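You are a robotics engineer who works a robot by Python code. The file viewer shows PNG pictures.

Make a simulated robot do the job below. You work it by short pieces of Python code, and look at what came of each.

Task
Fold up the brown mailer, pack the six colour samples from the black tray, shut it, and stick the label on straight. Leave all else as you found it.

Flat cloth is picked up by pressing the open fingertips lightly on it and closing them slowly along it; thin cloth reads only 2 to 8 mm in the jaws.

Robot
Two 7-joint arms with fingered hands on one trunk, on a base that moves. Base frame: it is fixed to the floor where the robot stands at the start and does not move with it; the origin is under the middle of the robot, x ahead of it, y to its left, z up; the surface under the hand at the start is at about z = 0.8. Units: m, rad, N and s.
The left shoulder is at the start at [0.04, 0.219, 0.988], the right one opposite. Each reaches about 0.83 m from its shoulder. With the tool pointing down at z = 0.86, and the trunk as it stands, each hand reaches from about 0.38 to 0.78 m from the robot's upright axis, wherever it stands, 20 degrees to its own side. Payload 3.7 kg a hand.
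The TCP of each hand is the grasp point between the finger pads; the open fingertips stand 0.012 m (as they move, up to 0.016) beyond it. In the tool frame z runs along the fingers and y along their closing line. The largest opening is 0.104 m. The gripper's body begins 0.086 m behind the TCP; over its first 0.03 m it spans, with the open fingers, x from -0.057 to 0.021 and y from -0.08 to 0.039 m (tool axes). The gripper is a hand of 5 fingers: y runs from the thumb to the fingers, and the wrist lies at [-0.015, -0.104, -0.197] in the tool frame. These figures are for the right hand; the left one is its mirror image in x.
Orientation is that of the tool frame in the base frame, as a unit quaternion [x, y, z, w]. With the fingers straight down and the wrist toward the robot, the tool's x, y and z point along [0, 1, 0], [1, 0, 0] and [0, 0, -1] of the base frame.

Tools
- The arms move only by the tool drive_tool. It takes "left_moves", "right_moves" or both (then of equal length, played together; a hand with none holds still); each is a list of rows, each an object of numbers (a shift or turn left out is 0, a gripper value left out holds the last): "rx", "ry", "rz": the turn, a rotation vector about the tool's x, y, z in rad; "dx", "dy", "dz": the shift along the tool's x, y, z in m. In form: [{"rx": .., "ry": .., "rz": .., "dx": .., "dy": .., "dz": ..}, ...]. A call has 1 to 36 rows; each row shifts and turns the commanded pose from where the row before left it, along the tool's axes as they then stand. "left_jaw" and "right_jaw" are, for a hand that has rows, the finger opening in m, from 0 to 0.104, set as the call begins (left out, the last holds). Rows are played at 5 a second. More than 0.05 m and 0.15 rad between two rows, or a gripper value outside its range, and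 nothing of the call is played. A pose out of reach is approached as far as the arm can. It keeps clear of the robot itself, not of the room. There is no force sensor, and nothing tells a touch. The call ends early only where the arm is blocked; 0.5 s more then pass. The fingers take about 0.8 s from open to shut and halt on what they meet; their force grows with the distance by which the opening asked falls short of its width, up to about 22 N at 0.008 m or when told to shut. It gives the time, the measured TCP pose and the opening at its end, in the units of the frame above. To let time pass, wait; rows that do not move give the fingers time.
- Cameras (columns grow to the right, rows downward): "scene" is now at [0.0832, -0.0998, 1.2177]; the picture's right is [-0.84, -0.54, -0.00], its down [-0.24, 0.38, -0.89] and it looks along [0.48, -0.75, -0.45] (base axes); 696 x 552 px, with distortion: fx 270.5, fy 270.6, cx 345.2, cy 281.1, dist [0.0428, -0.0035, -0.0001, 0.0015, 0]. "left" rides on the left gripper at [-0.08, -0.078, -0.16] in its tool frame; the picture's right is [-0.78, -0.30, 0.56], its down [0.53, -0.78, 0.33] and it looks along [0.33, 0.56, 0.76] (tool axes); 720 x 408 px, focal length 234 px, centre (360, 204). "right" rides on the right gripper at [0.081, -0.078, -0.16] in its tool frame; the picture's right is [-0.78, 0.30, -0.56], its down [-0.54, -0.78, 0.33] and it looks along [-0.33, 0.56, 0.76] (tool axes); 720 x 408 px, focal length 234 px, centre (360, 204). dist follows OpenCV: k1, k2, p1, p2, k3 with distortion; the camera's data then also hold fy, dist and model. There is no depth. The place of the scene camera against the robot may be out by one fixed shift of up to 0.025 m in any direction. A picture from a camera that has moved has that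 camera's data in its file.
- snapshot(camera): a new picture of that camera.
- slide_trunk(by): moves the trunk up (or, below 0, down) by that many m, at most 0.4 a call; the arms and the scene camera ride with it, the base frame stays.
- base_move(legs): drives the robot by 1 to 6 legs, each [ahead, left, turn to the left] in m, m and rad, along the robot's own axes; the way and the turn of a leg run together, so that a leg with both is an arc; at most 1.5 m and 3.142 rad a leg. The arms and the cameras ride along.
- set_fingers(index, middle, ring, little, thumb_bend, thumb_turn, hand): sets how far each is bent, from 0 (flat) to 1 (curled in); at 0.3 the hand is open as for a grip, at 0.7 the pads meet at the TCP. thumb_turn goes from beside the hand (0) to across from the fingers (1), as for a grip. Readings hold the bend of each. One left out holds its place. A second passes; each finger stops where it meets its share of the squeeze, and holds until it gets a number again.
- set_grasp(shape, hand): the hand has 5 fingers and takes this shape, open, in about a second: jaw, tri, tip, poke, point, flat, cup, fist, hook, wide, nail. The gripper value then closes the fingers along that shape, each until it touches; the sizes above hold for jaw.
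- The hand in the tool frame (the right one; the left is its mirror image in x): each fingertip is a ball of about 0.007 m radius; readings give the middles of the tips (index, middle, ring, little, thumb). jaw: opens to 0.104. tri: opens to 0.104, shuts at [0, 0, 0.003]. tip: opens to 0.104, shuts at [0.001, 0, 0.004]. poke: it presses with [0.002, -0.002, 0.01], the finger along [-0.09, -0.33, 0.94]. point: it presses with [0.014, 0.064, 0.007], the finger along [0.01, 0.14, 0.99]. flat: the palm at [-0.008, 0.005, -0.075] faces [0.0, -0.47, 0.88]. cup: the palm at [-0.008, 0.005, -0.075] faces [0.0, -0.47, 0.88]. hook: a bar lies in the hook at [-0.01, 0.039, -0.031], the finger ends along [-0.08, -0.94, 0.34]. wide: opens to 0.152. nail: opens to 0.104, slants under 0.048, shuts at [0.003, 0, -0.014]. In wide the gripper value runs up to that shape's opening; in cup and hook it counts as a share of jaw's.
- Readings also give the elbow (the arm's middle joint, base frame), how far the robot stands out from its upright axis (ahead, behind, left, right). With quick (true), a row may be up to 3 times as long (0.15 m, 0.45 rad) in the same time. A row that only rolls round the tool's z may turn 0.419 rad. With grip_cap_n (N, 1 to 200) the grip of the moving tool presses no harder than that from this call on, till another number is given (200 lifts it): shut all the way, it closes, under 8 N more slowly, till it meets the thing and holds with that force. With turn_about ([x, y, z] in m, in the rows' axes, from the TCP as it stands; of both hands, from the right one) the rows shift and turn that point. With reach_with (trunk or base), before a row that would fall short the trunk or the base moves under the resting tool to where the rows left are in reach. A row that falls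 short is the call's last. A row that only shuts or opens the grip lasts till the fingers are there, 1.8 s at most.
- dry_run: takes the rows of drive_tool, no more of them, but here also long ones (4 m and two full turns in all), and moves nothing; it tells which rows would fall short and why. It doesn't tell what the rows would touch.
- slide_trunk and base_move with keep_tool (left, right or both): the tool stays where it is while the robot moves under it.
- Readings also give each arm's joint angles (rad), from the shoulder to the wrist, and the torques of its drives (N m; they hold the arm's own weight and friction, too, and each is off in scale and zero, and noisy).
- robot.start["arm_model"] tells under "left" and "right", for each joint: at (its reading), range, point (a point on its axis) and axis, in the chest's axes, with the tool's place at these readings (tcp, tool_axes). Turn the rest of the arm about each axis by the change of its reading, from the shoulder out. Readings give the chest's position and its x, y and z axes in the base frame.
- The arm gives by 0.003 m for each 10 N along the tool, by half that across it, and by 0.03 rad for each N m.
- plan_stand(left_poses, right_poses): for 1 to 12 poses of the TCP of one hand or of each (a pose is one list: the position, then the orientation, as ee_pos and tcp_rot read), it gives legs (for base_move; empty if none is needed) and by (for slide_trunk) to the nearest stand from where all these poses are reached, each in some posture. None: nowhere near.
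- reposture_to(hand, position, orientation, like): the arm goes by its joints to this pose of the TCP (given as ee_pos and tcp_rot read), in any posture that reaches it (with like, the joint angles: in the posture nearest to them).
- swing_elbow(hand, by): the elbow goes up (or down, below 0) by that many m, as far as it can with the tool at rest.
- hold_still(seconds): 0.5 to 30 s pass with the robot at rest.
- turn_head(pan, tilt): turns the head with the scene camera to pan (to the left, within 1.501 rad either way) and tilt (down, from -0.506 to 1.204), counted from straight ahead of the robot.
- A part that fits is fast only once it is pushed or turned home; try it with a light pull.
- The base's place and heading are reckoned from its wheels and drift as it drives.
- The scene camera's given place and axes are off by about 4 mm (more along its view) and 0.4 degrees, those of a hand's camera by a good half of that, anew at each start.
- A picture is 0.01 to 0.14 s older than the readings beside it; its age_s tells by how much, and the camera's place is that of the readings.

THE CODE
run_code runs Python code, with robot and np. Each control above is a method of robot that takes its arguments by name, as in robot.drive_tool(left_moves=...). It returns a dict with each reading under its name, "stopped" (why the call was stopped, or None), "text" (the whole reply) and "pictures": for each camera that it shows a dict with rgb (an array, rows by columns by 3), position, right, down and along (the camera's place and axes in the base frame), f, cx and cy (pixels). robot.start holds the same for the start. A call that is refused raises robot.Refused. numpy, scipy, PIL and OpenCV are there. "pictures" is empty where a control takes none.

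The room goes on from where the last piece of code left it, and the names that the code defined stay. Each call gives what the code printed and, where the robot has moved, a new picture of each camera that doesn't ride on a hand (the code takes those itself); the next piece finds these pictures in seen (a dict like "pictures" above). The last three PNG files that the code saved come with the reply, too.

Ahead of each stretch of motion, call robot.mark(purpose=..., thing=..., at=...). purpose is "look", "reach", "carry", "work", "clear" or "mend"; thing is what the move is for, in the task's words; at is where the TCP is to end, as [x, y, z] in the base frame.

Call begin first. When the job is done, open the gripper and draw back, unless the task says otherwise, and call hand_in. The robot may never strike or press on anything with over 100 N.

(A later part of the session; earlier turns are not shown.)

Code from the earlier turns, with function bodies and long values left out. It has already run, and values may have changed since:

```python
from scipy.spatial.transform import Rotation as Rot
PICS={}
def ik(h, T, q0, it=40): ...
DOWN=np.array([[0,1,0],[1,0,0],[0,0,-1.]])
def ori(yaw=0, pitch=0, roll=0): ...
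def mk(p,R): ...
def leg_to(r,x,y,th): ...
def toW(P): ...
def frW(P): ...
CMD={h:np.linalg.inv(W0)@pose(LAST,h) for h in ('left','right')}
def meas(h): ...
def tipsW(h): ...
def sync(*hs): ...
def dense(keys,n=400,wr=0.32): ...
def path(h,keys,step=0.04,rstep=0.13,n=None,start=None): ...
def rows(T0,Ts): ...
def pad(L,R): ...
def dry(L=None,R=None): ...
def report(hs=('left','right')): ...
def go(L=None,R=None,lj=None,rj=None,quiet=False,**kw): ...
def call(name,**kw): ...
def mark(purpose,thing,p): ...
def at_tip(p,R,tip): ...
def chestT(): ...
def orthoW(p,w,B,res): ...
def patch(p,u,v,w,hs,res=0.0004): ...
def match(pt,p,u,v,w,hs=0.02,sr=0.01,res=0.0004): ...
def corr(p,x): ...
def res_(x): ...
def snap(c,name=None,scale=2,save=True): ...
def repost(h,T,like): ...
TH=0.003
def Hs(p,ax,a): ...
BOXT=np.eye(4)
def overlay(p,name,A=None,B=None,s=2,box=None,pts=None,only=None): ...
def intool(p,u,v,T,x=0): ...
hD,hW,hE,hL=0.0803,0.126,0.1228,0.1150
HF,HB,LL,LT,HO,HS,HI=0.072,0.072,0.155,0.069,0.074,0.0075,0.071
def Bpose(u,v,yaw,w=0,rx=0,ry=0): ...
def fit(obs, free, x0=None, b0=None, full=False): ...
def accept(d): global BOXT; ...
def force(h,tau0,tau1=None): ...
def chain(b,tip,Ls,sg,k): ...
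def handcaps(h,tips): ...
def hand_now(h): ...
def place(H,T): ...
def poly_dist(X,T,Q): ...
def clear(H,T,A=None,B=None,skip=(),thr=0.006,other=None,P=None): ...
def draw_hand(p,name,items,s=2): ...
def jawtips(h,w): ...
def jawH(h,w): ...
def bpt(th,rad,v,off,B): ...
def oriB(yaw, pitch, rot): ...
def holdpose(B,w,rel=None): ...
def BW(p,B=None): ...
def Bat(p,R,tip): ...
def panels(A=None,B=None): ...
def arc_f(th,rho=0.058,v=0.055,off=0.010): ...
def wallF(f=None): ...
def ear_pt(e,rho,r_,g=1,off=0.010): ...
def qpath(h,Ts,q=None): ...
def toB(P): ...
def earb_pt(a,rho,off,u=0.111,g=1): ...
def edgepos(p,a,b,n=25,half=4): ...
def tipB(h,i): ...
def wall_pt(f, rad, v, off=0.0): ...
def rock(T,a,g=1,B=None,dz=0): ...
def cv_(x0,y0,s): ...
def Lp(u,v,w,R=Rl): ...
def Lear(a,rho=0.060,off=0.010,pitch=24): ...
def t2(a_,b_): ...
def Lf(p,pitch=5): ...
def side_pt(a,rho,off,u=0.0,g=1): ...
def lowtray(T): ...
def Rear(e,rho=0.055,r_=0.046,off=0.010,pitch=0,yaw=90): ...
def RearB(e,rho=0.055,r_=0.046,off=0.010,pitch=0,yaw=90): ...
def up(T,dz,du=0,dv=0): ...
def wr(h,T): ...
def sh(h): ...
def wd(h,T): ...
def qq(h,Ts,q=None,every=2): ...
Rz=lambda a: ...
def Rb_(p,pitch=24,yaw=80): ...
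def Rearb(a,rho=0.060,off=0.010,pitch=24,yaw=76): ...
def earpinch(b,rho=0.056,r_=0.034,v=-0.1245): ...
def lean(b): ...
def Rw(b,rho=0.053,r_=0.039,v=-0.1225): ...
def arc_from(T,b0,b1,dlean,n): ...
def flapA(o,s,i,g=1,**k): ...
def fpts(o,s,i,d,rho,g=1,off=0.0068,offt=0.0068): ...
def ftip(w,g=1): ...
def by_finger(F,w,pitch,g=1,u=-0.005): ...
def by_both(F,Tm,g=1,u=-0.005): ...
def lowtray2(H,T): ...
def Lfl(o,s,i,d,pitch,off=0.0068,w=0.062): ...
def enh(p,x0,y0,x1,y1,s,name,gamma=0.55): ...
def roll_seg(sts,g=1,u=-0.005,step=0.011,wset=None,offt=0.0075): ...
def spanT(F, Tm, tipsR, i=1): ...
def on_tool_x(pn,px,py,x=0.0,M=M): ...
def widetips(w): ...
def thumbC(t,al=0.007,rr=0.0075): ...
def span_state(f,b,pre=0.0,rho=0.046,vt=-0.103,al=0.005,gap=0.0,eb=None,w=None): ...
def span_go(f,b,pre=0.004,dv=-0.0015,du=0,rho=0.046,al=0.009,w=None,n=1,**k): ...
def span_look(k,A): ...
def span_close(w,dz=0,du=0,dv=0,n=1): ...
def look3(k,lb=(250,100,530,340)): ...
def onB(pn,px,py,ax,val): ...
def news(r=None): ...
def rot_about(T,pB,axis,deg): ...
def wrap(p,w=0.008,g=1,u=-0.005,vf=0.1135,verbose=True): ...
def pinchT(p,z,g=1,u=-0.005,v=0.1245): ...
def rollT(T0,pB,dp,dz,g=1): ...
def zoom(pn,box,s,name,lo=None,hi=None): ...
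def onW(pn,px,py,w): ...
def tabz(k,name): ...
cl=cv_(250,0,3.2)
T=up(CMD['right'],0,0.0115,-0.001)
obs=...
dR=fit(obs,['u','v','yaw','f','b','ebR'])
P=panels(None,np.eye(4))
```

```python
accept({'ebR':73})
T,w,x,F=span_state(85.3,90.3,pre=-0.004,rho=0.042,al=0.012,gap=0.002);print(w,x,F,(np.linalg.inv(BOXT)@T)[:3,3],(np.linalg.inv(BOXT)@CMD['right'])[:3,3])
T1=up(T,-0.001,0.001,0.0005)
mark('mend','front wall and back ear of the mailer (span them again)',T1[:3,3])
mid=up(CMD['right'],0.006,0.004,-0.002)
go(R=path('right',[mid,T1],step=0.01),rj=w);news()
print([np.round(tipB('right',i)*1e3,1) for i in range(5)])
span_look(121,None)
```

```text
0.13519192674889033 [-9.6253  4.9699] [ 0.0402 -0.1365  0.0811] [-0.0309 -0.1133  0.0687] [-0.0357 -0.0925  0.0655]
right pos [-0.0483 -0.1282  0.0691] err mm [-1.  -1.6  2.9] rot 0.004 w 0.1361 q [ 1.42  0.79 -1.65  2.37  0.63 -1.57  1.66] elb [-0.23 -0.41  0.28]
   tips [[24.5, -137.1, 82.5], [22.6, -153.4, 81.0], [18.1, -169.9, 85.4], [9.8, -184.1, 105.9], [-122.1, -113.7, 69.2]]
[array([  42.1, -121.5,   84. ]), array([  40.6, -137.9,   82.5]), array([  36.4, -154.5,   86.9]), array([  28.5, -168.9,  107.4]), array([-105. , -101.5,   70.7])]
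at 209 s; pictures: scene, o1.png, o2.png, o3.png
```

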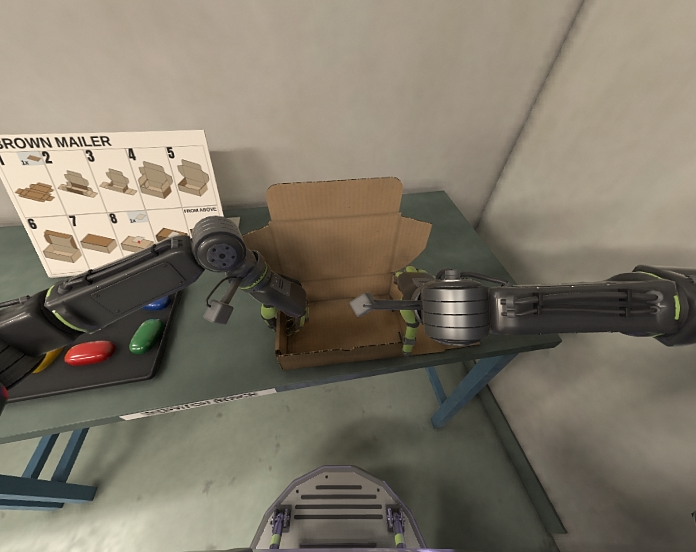

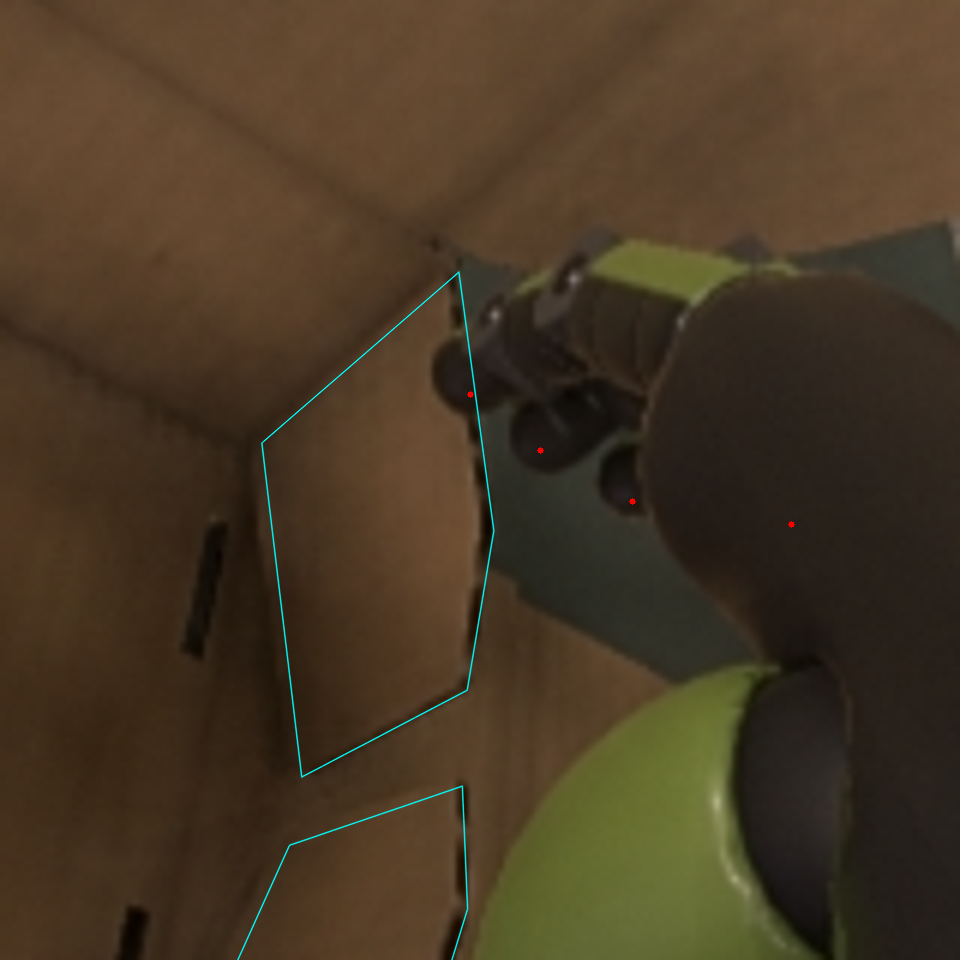

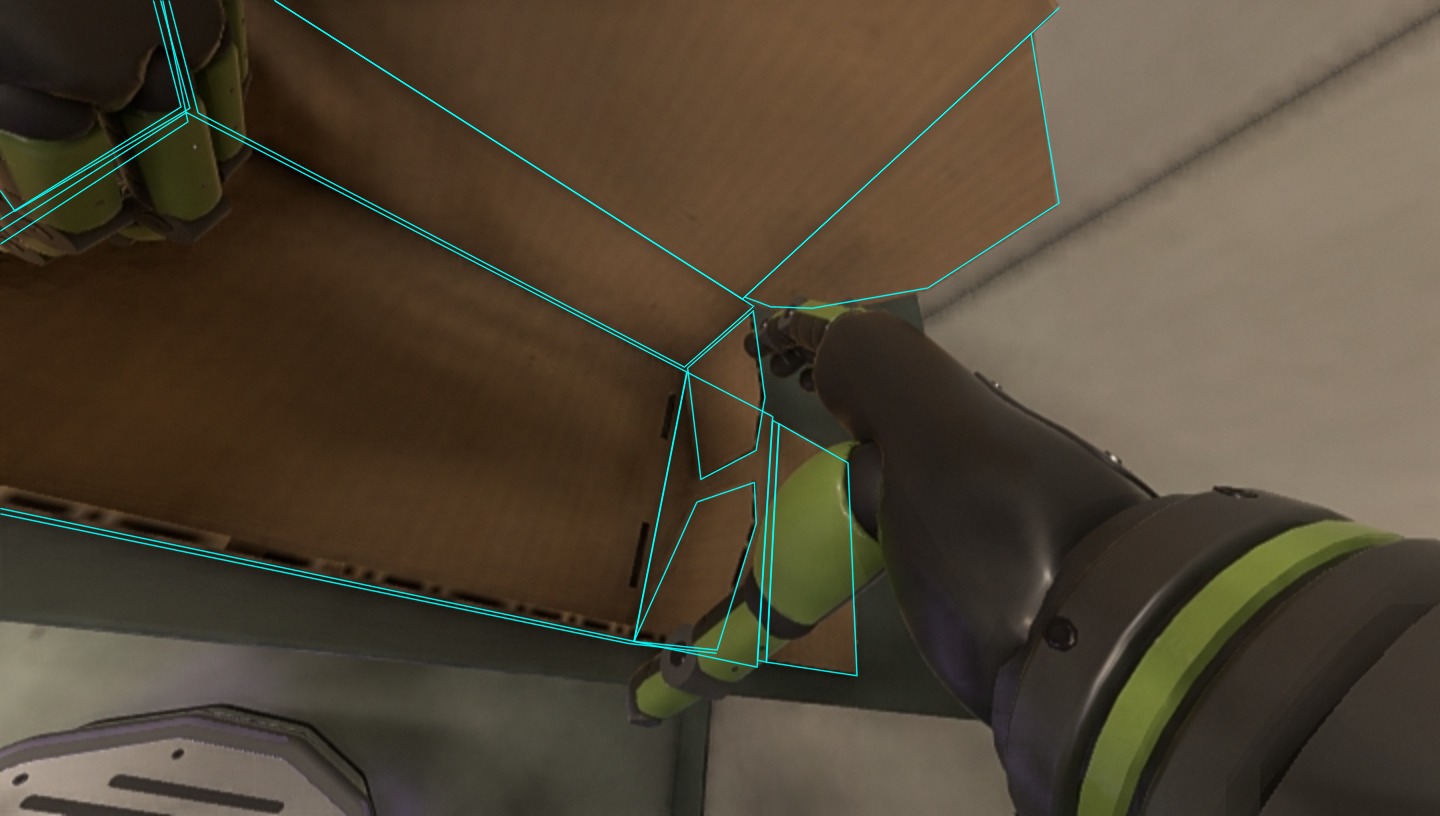

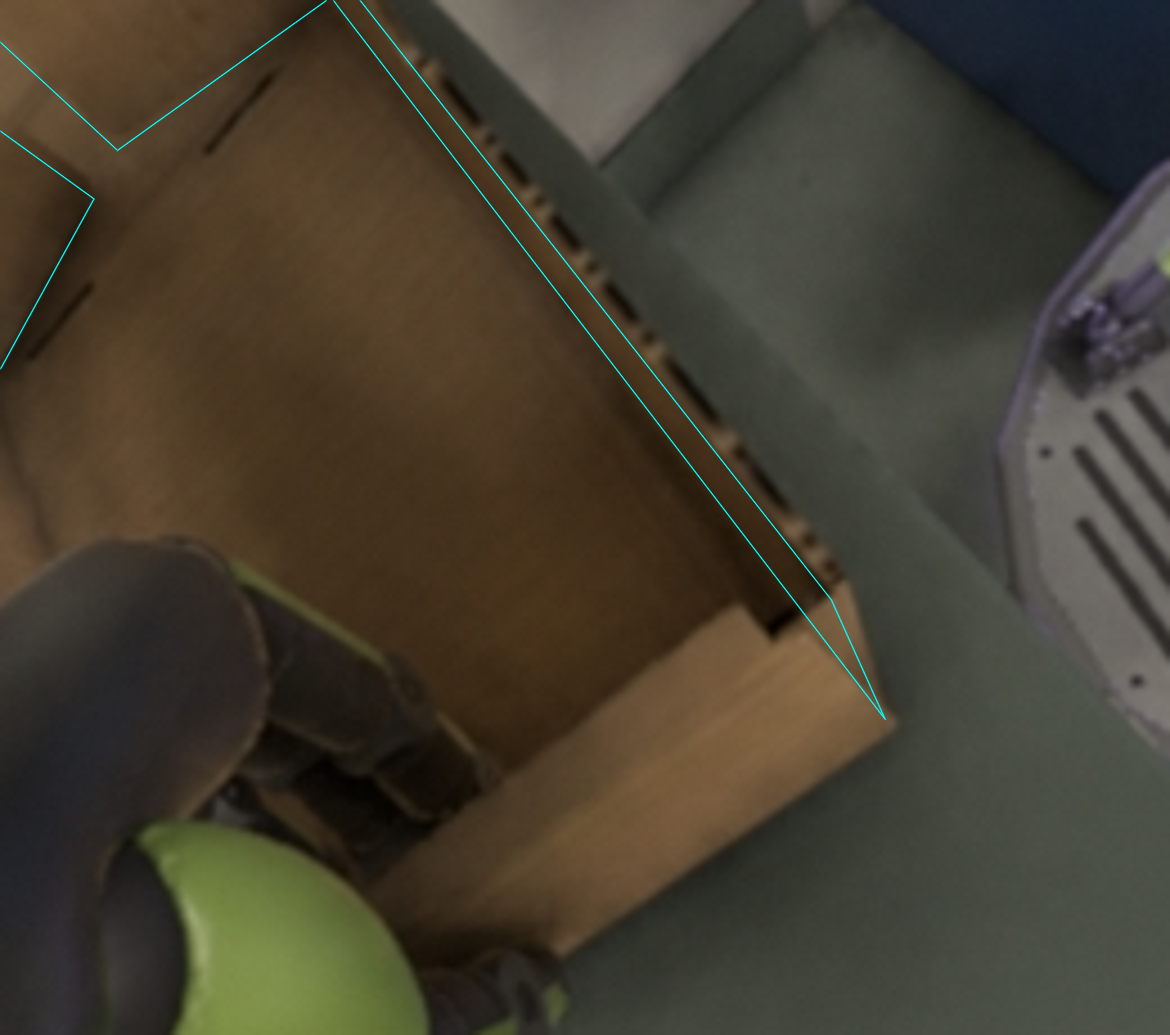

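```python
span_close(0.1352,dz=-0.010,du=0.003,dv=0.003,n=2)
span_close(0.119,dz=0.002,n=2);news()
span_look(122,{'f':90})
```

```text
w 0.1352 0.1362 err [-0.5 -0.8  6.3] mid [  44.6 -135.8   78.9] th [-101.5  -97.6   63.2]
    [[5.4, 74.0, -7.0], [-12.4, 76.5, -7.5], [-28.1, 74.3, -10.0], [-43.6, 70.7, -30.9], [0.0, -74.9, -6.6]]
w 0.119 0.1269 err [-1.5  0.4  5.9] mid [  41.6 -132.6   77.4] th [-97.6 -99.   64. ]
    [[6.2, 65.5, -1.9], [-11.0, 73.9, -4.5], [-28.0, 65.0, -2.9], [-43.3, 62.7, -22.5], [-1.5, -69.7, -5.3]]
at 211 s; pictures: scene, o1.png, o2.png, o3.png
```

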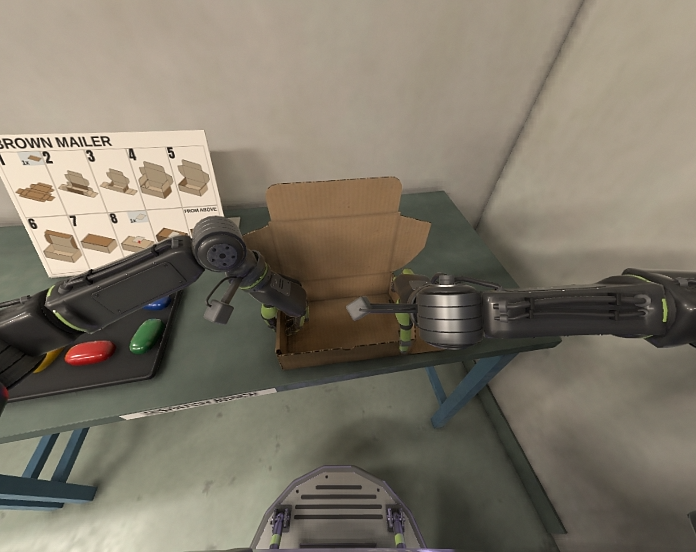

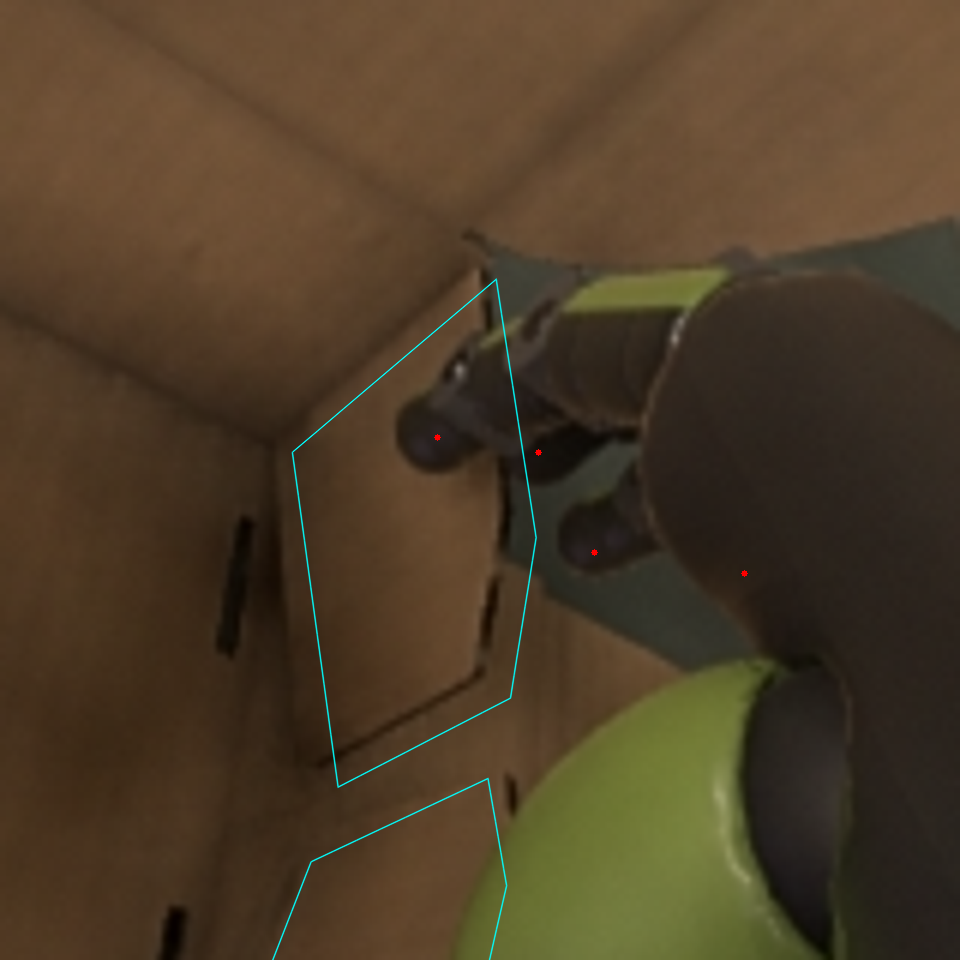

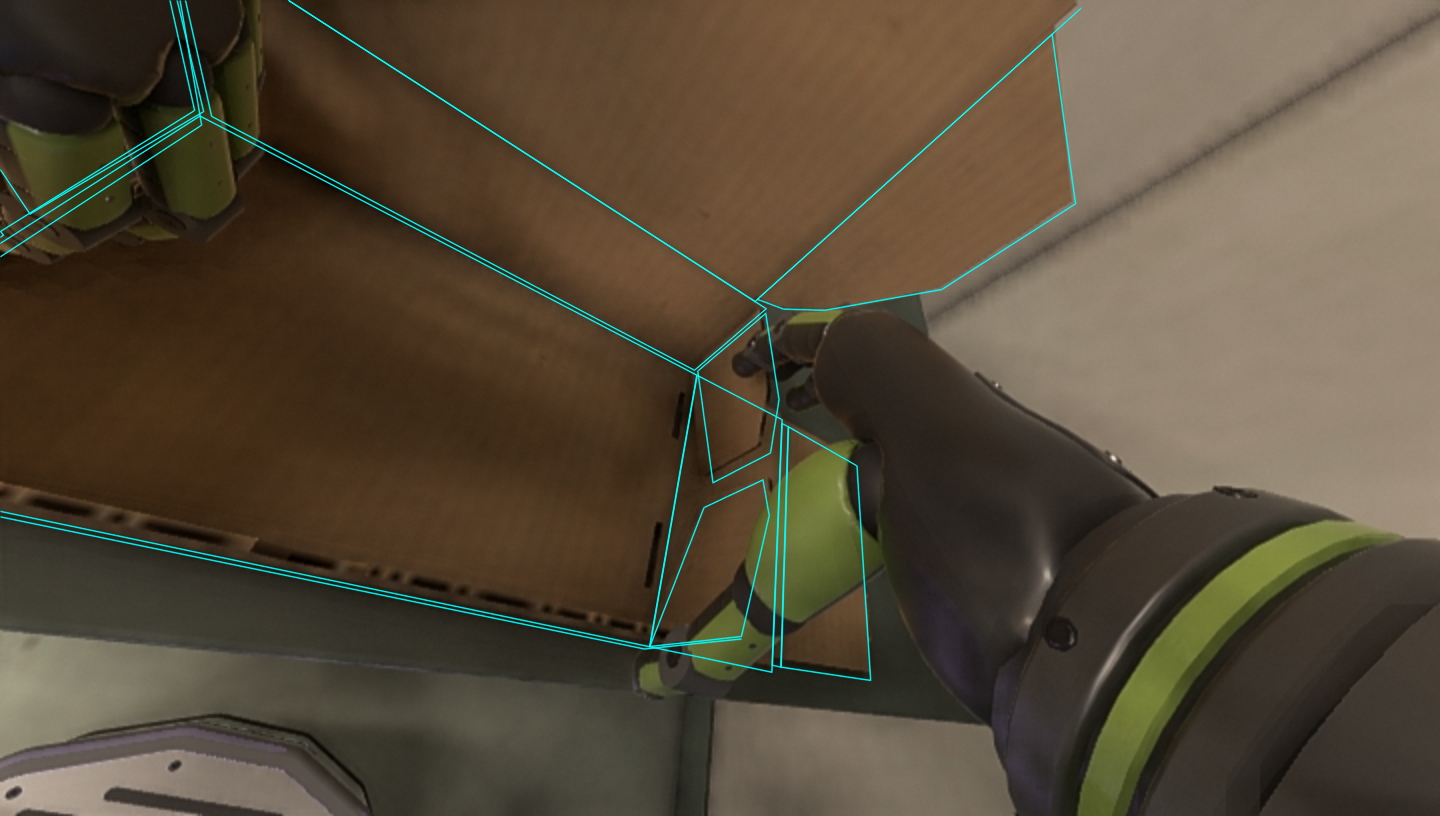

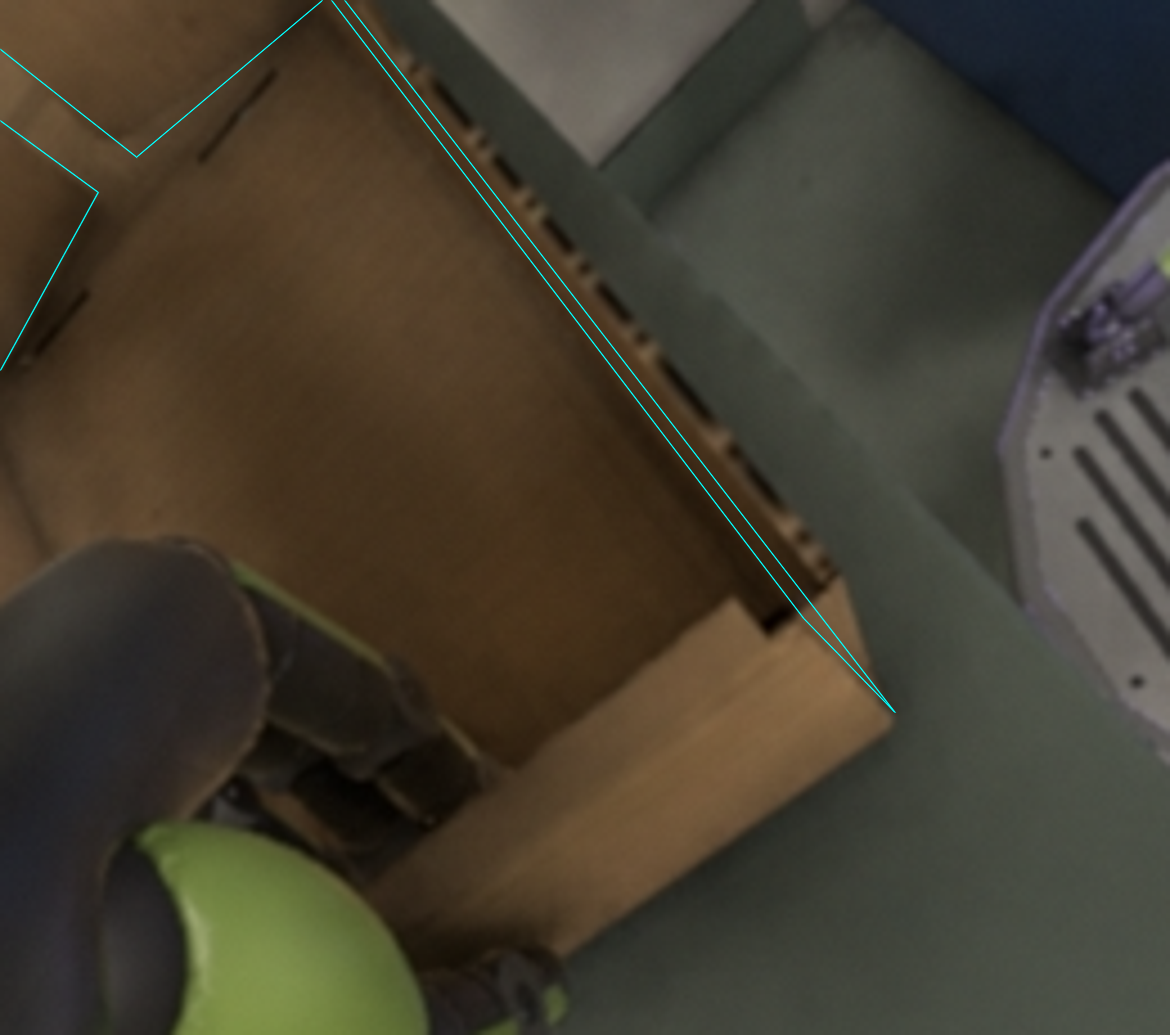

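```python
mark('clear','left inner wall of the mailer (see that it holds)',CMD['left'][:3,3])
go(L=[CMD['left']],lj=0.022);news()
print([np.round(tipB('left',i)*1e3,1) for i in range(5)]);print([np.round(tipB('right',i)*1e3,1) for i in (1,4)])
snap('scene','s123',save=False);snap('left','l123',save=False);snap('right','r123',save=False)
enh(PICS['s123'],255,295,335,380,11,'o3',0.5);enh(PICS['r123'],0,0,720,408,2,'o1',0.6);enh(PICS['l123'],250,0,530,340,3.2,'o2',0.6)
```

```text
left pos [-0.0195  0.1107  0.0272] err mm [-1.1 -1.  -0.7] rot 0.012 w 0.0194 q [ 1.06  0.72 -1.16  1.91  1.4  -1.37 -0.43] elb [-0.12  0.43  0.2 ]
   tips [[-27.0, 95.1, 18.9], [-9.8, 94.5, 18.8], [7.1, 93.8, 23.7], [20.9, 87.6, 35.2], [-17.9, 126.9, 28.2]]
[array([-14.7, 109.4,  20.4]), array([  2.5, 109.2,  20.3]), array([ 19.4, 108.9,  25.2]), array([ 33.3, 103. ,  36.7]), array([ -6.3, 141.4,  29.7])]
[array([  33.7, -129.4,   74.2]), array([-82.3, -99.5,  60.5])]
at 214 s; pictures: scene, o3.png, o1.png, o2.png
```

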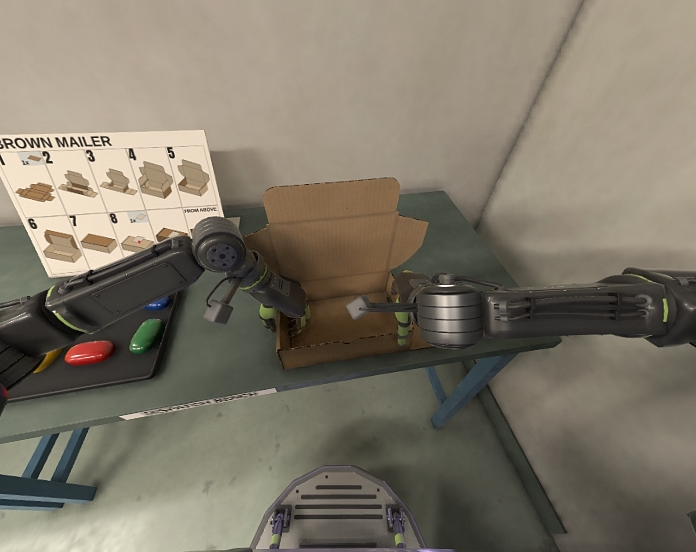

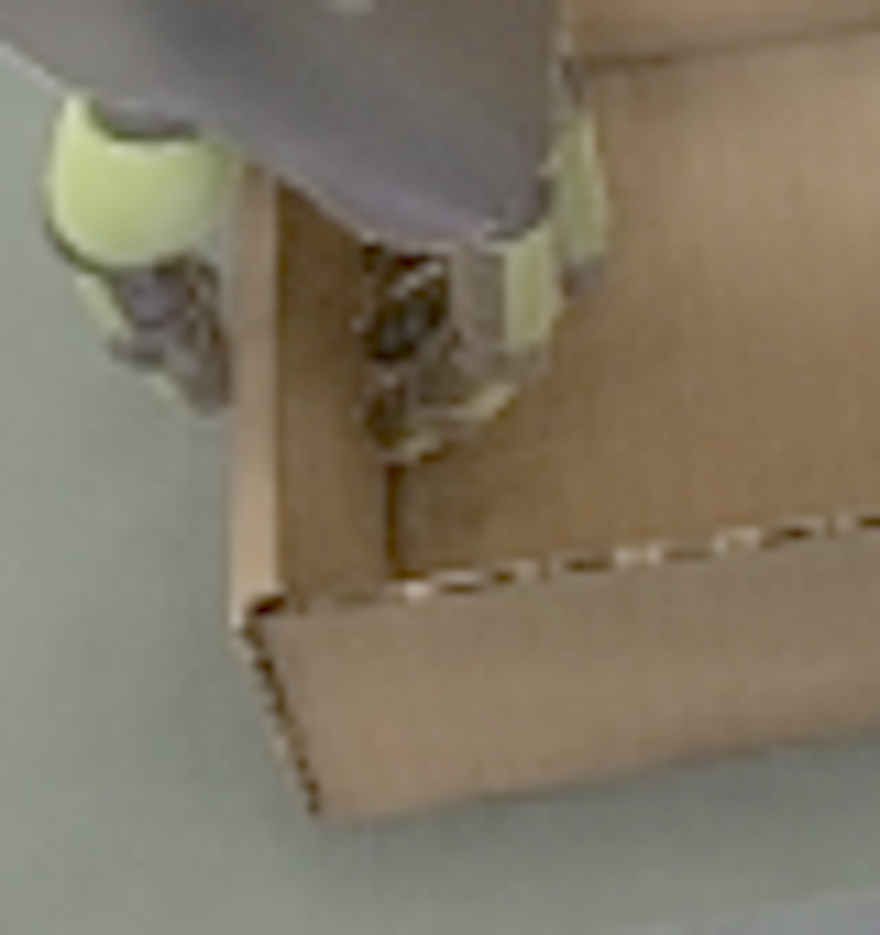

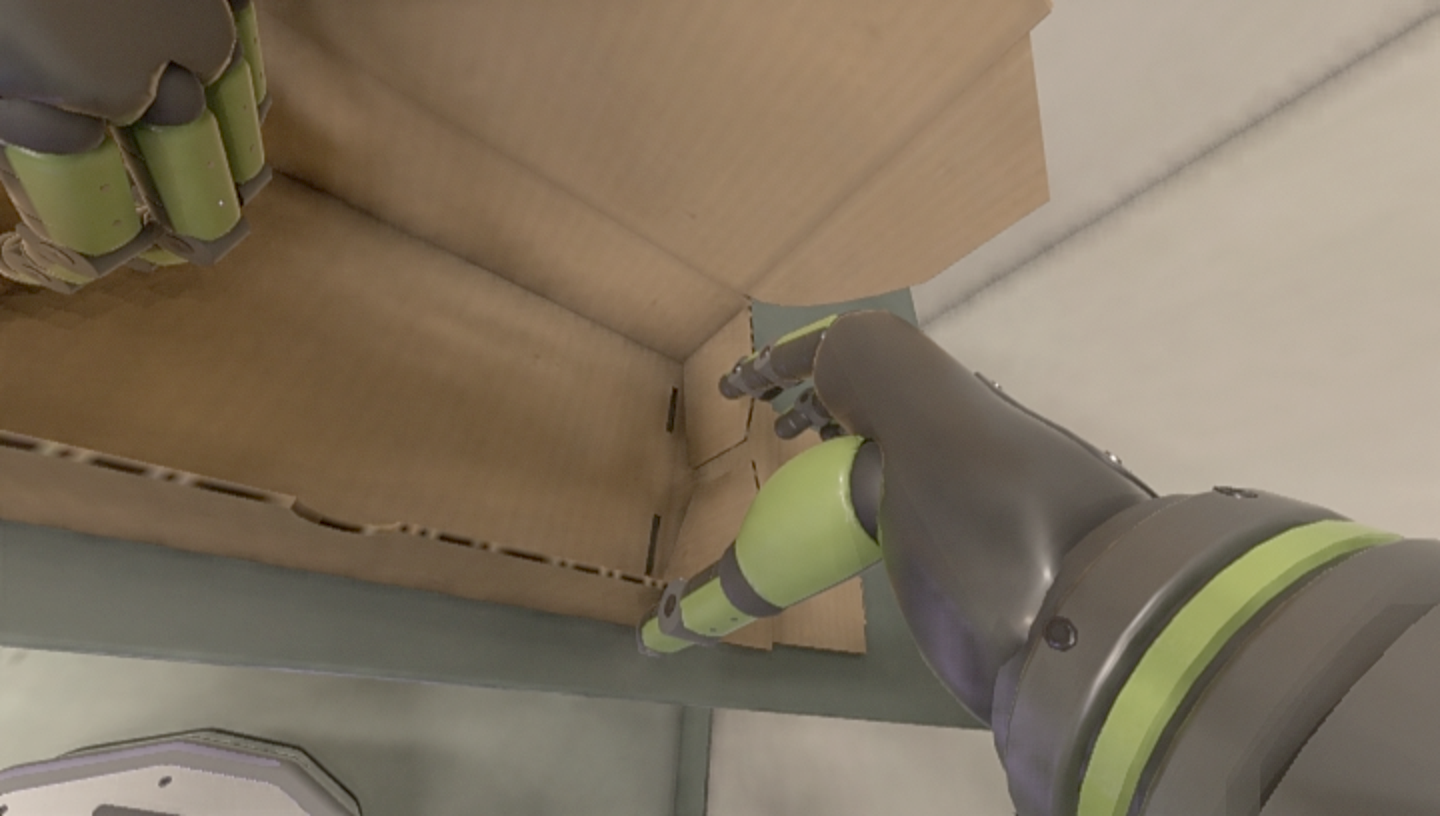

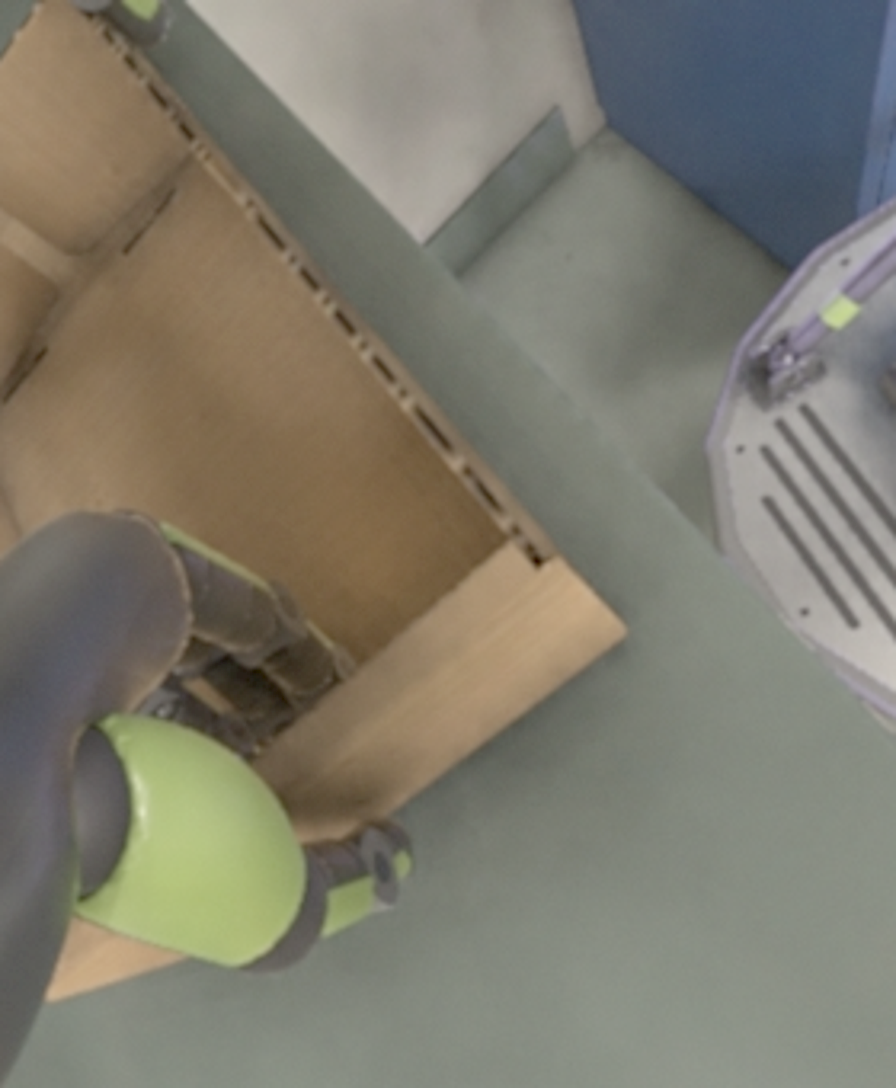

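```python
obs=[('r123','base',(0.0585,-0.1203,TH),675,388),('r123','base',(0.0265,-0.1203,TH),669,432),('r123','base',(-0.0265,-0.1203,TH),657,514),('r123','base',(-0.0585,-0.1203,TH),651,574),
('r123','f',((-hD-HF,-hE),(-hD-HF,hE)),0,438),('r123','f',((-hD-HF,-hE),(-hD-HF,hE)),640,579),
('r123','f',((-hD,-hE,0),(-hD,hE,0)),0,520),('r123','f',((-hD,-hE,0),(-hD,hE,0)),620,622),
('r123','base',((hD,-hE,TH),(hD,hE,TH)),280,173),('r123','base',((hD,-hE,TH),(hD,hE,TH)),680,360),
('r123','lid',(hD+HB,-hL),745,297),('r123','wR',(hD+HB+0.126,-(hL+0.064),TH),1049,199),('r123','ebR',(hD+0.054,-(hE+0.075)),747,441),('r123','ebR',(hD+0.003,-(hE+0.075)),695,468)]
dR=fit(obs,['u','v','yaw','f','b','ebR']);accept(dR)
obsL=[('l123','oL',(-hD,hW,0),*cl(627,631)),('l123','oL',(-hD,hW+HO,0),*cl(558,556)),('l123','oL',((-hD,hW,0),(hD,hW,0)),*cl(385,818)),('l123','oL',(hD,hW+HO,0),*cl(48,999)),
('l123','base',(0.0585,-0.1203,TH),*cl(4,400)),('l123','base',(0.0265,-0.1203,TH),*cl(46,350)),('l123','base',(-0.0265,-0.1203,TH),*cl(124,254)),('l123','base',(-0.0585,-0.1203,TH),*cl(176,188))]
dL=fit(obsL,['u','v','yaw','oL'])
print([np.round(tipB('left',i)*1e3,1) for i in range(5)])
overlay(PICS['s123'],'o1',{'oL':91},s=11,box=(255,295,335,380),only=['base','oL','iL','f'],pts=tipsW('left'))
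overlay(PICS['s118'],'o2',{'oL':91,'f':85},Bpose(-0.0205,-0.0143,-4.0,-0.0015),s=11,box=(255,295,335,380),only=['base','oL','iL','f'])
zoom('r123',(0,90,100,190),9,'o3')
```

```text
{'u': -0.0096, 'v': -0.0125, 'yaw': 1.3504, 'f': 92.2214, 'b': 93.0064, 'ebR': 78.2482} res [ 0.9 -1.3  0.9 -1.6  1.   0.1 -0.4  1.1 -0.1  0.1  1.4  2.2 -2.7 -0.7
 -1.8 -2.3  2.2 -0.2  0.4 -0.3 -0.4  0.3]
{'u': -0.0106, 'v': -0.0162, 'yaw': 1.8575, 'oL': 90.2202} res [  2.1  -2.1   2.9  -2.3  -0.3 -10.8   3.9  -0.1   1.    0.3  -0.3   0.2
  -0.7  -0.2   0. ]
[array([-14.9, 108. ,  20.4]), array([  2.3, 107. ,  20.3]), array([ 19.2, 105.9,  25.2]), array([32.8, 99.4, 36.7]), array([ -5. , 139.6,  29.7])]
at 214 s; pictures: o1.png, o2.png, o3.png
```

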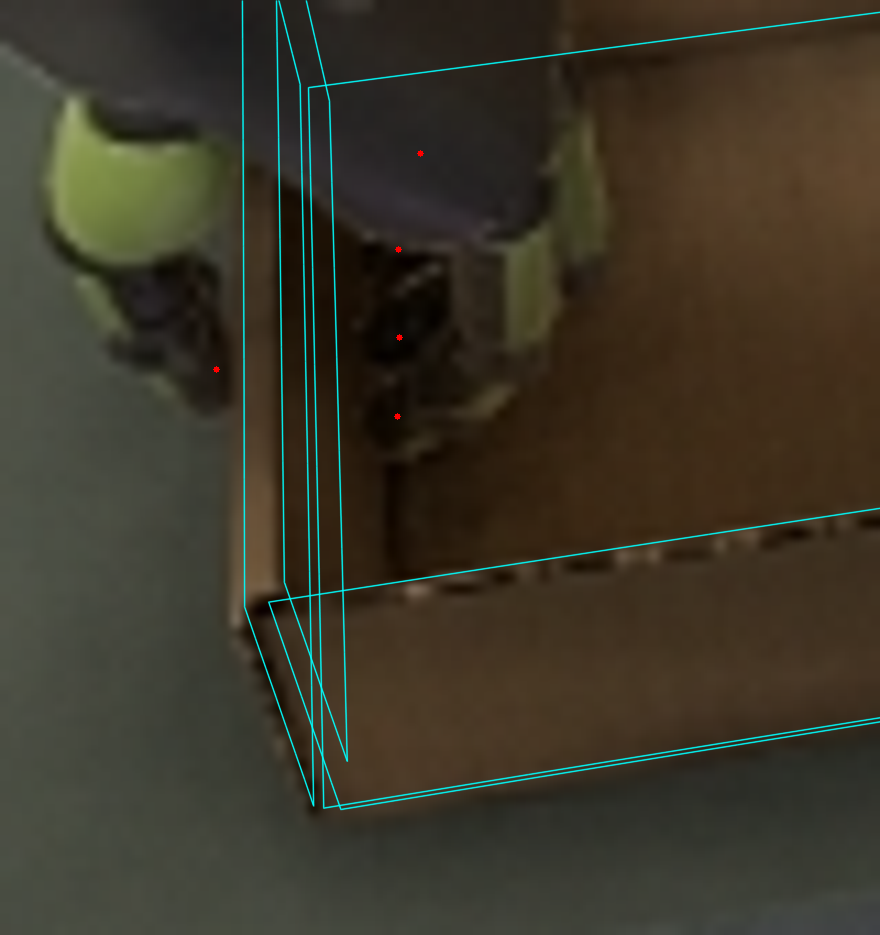

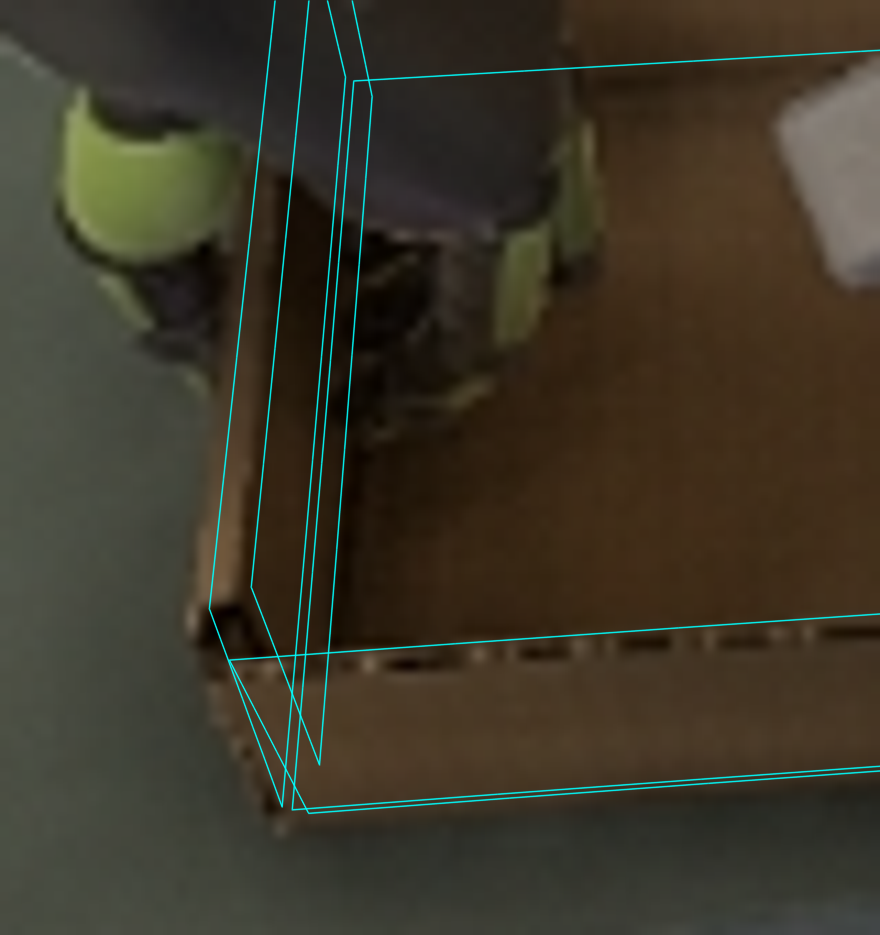

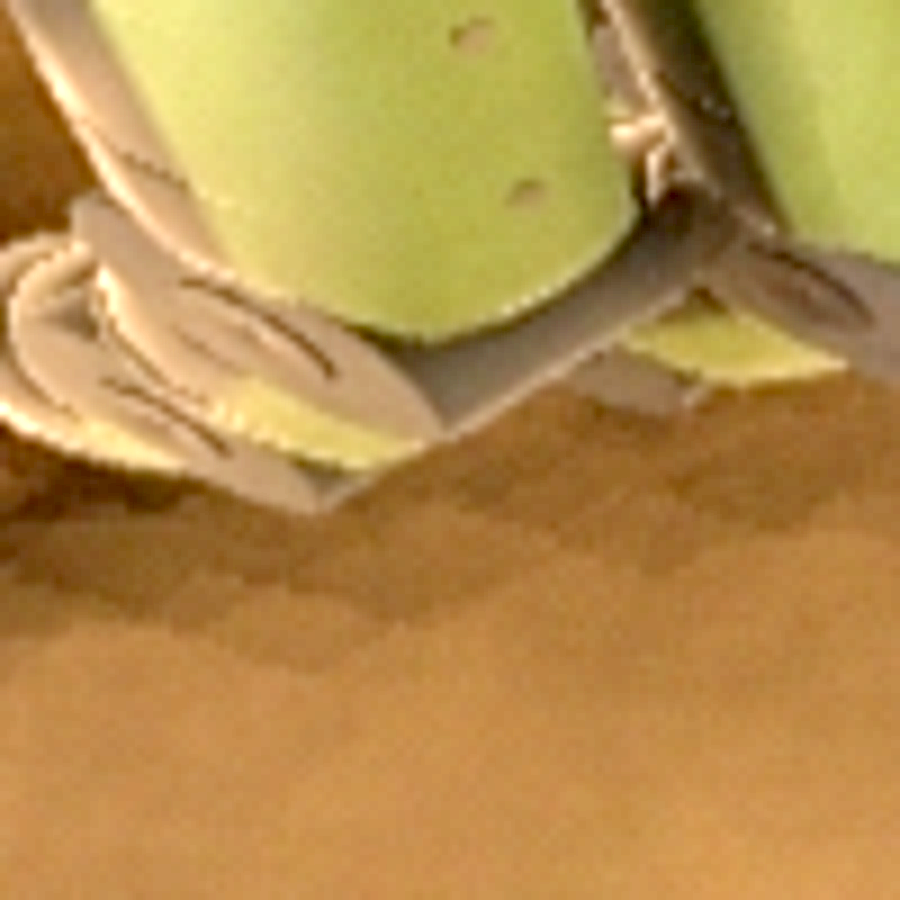

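```python
accept({'u':-0.010,'v':-0.0145,'yaw':1.6})
Tb=np.linalg.inv(BOXT)@CMD['left'];print(Tb[:3,3],np.round(Rot.from_matrix(Tb[:3,:3]@DOWN.T).as_euler('ZXY',degrees=True),1))
T=BOXT@mk([Tb[0,3],0.1255,Tb[2,3]-0.002],ori(-90,-14))
mark('work','left inner wall of the mailer (press its tabs home)',T[:3,3])
go(L=[T,up(T,-0.002),up(T,-0.004)],lj=0.0,grip_cap_n=12);news()
go(L=[up(T,-0.005)]);news()
print([np.round(tipB('left',i)*1e3,1) for i in range(5)])
snap('scene','s124',save=False);snap('left','l124',save=False);snap('right','r124',save=False)
overlay(PICS['s124'],'o3',{'oL':91},s=11,box=(255,295,335,380),only=['base','oL','iL','f'],pts=tipsW('left'));enh(PICS['r124'],0,0,720,408,2,'o1',0.6);enh(PICS['l124'],250,0,530,340,3.2,'o2',0.6)
```

```text
[-0.0049  0.1264  0.0294] [-96.7   0.   14. ]
left pos [-0.0185  0.1115  0.0222] err mm [-0.   0.7  0.3] rot 0.01 w 0.0141 q [ 1.04  0.73 -1.16  1.93  1.34 -1.35 -0.31] elb [-0.12  0.44  0.2 ]
   tips [[-24.2, 99.6, 16.9], [-6.8, 101.3, 15.8], [8.5, 100.8, 19.8], [25.1, 97.1, 30.7], [-19.0, 120.0, 21.6]]
left pos [-0.0183  0.1114  0.022 ] err mm [0.1 0.6 1.1] rot 0.01 w 0.0137 q [ 1.04  0.73 -1.16  1.93  1.34 -1.35 -0.31] elb [-0.12  0.44  0.2 ]
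   tips [[-24.1, 99.6, 16.7], [-6.7, 101.2, 15.6], [8.6, 100.8, 19.6], [25.2, 97.0, 30.5], [-18.9, 119.9, 21.4]]
[array([-10.9, 114.4,  18.2]), array([  6.5, 115.6,  17.1]), array([ 21.8, 114.7,  21.1]), array([ 38.3, 110.5,  32. ]), array([ -5.2, 134.6,  22.9])]
at 216 s; pictures: scene, o3.png, o1.png, o2.png
```

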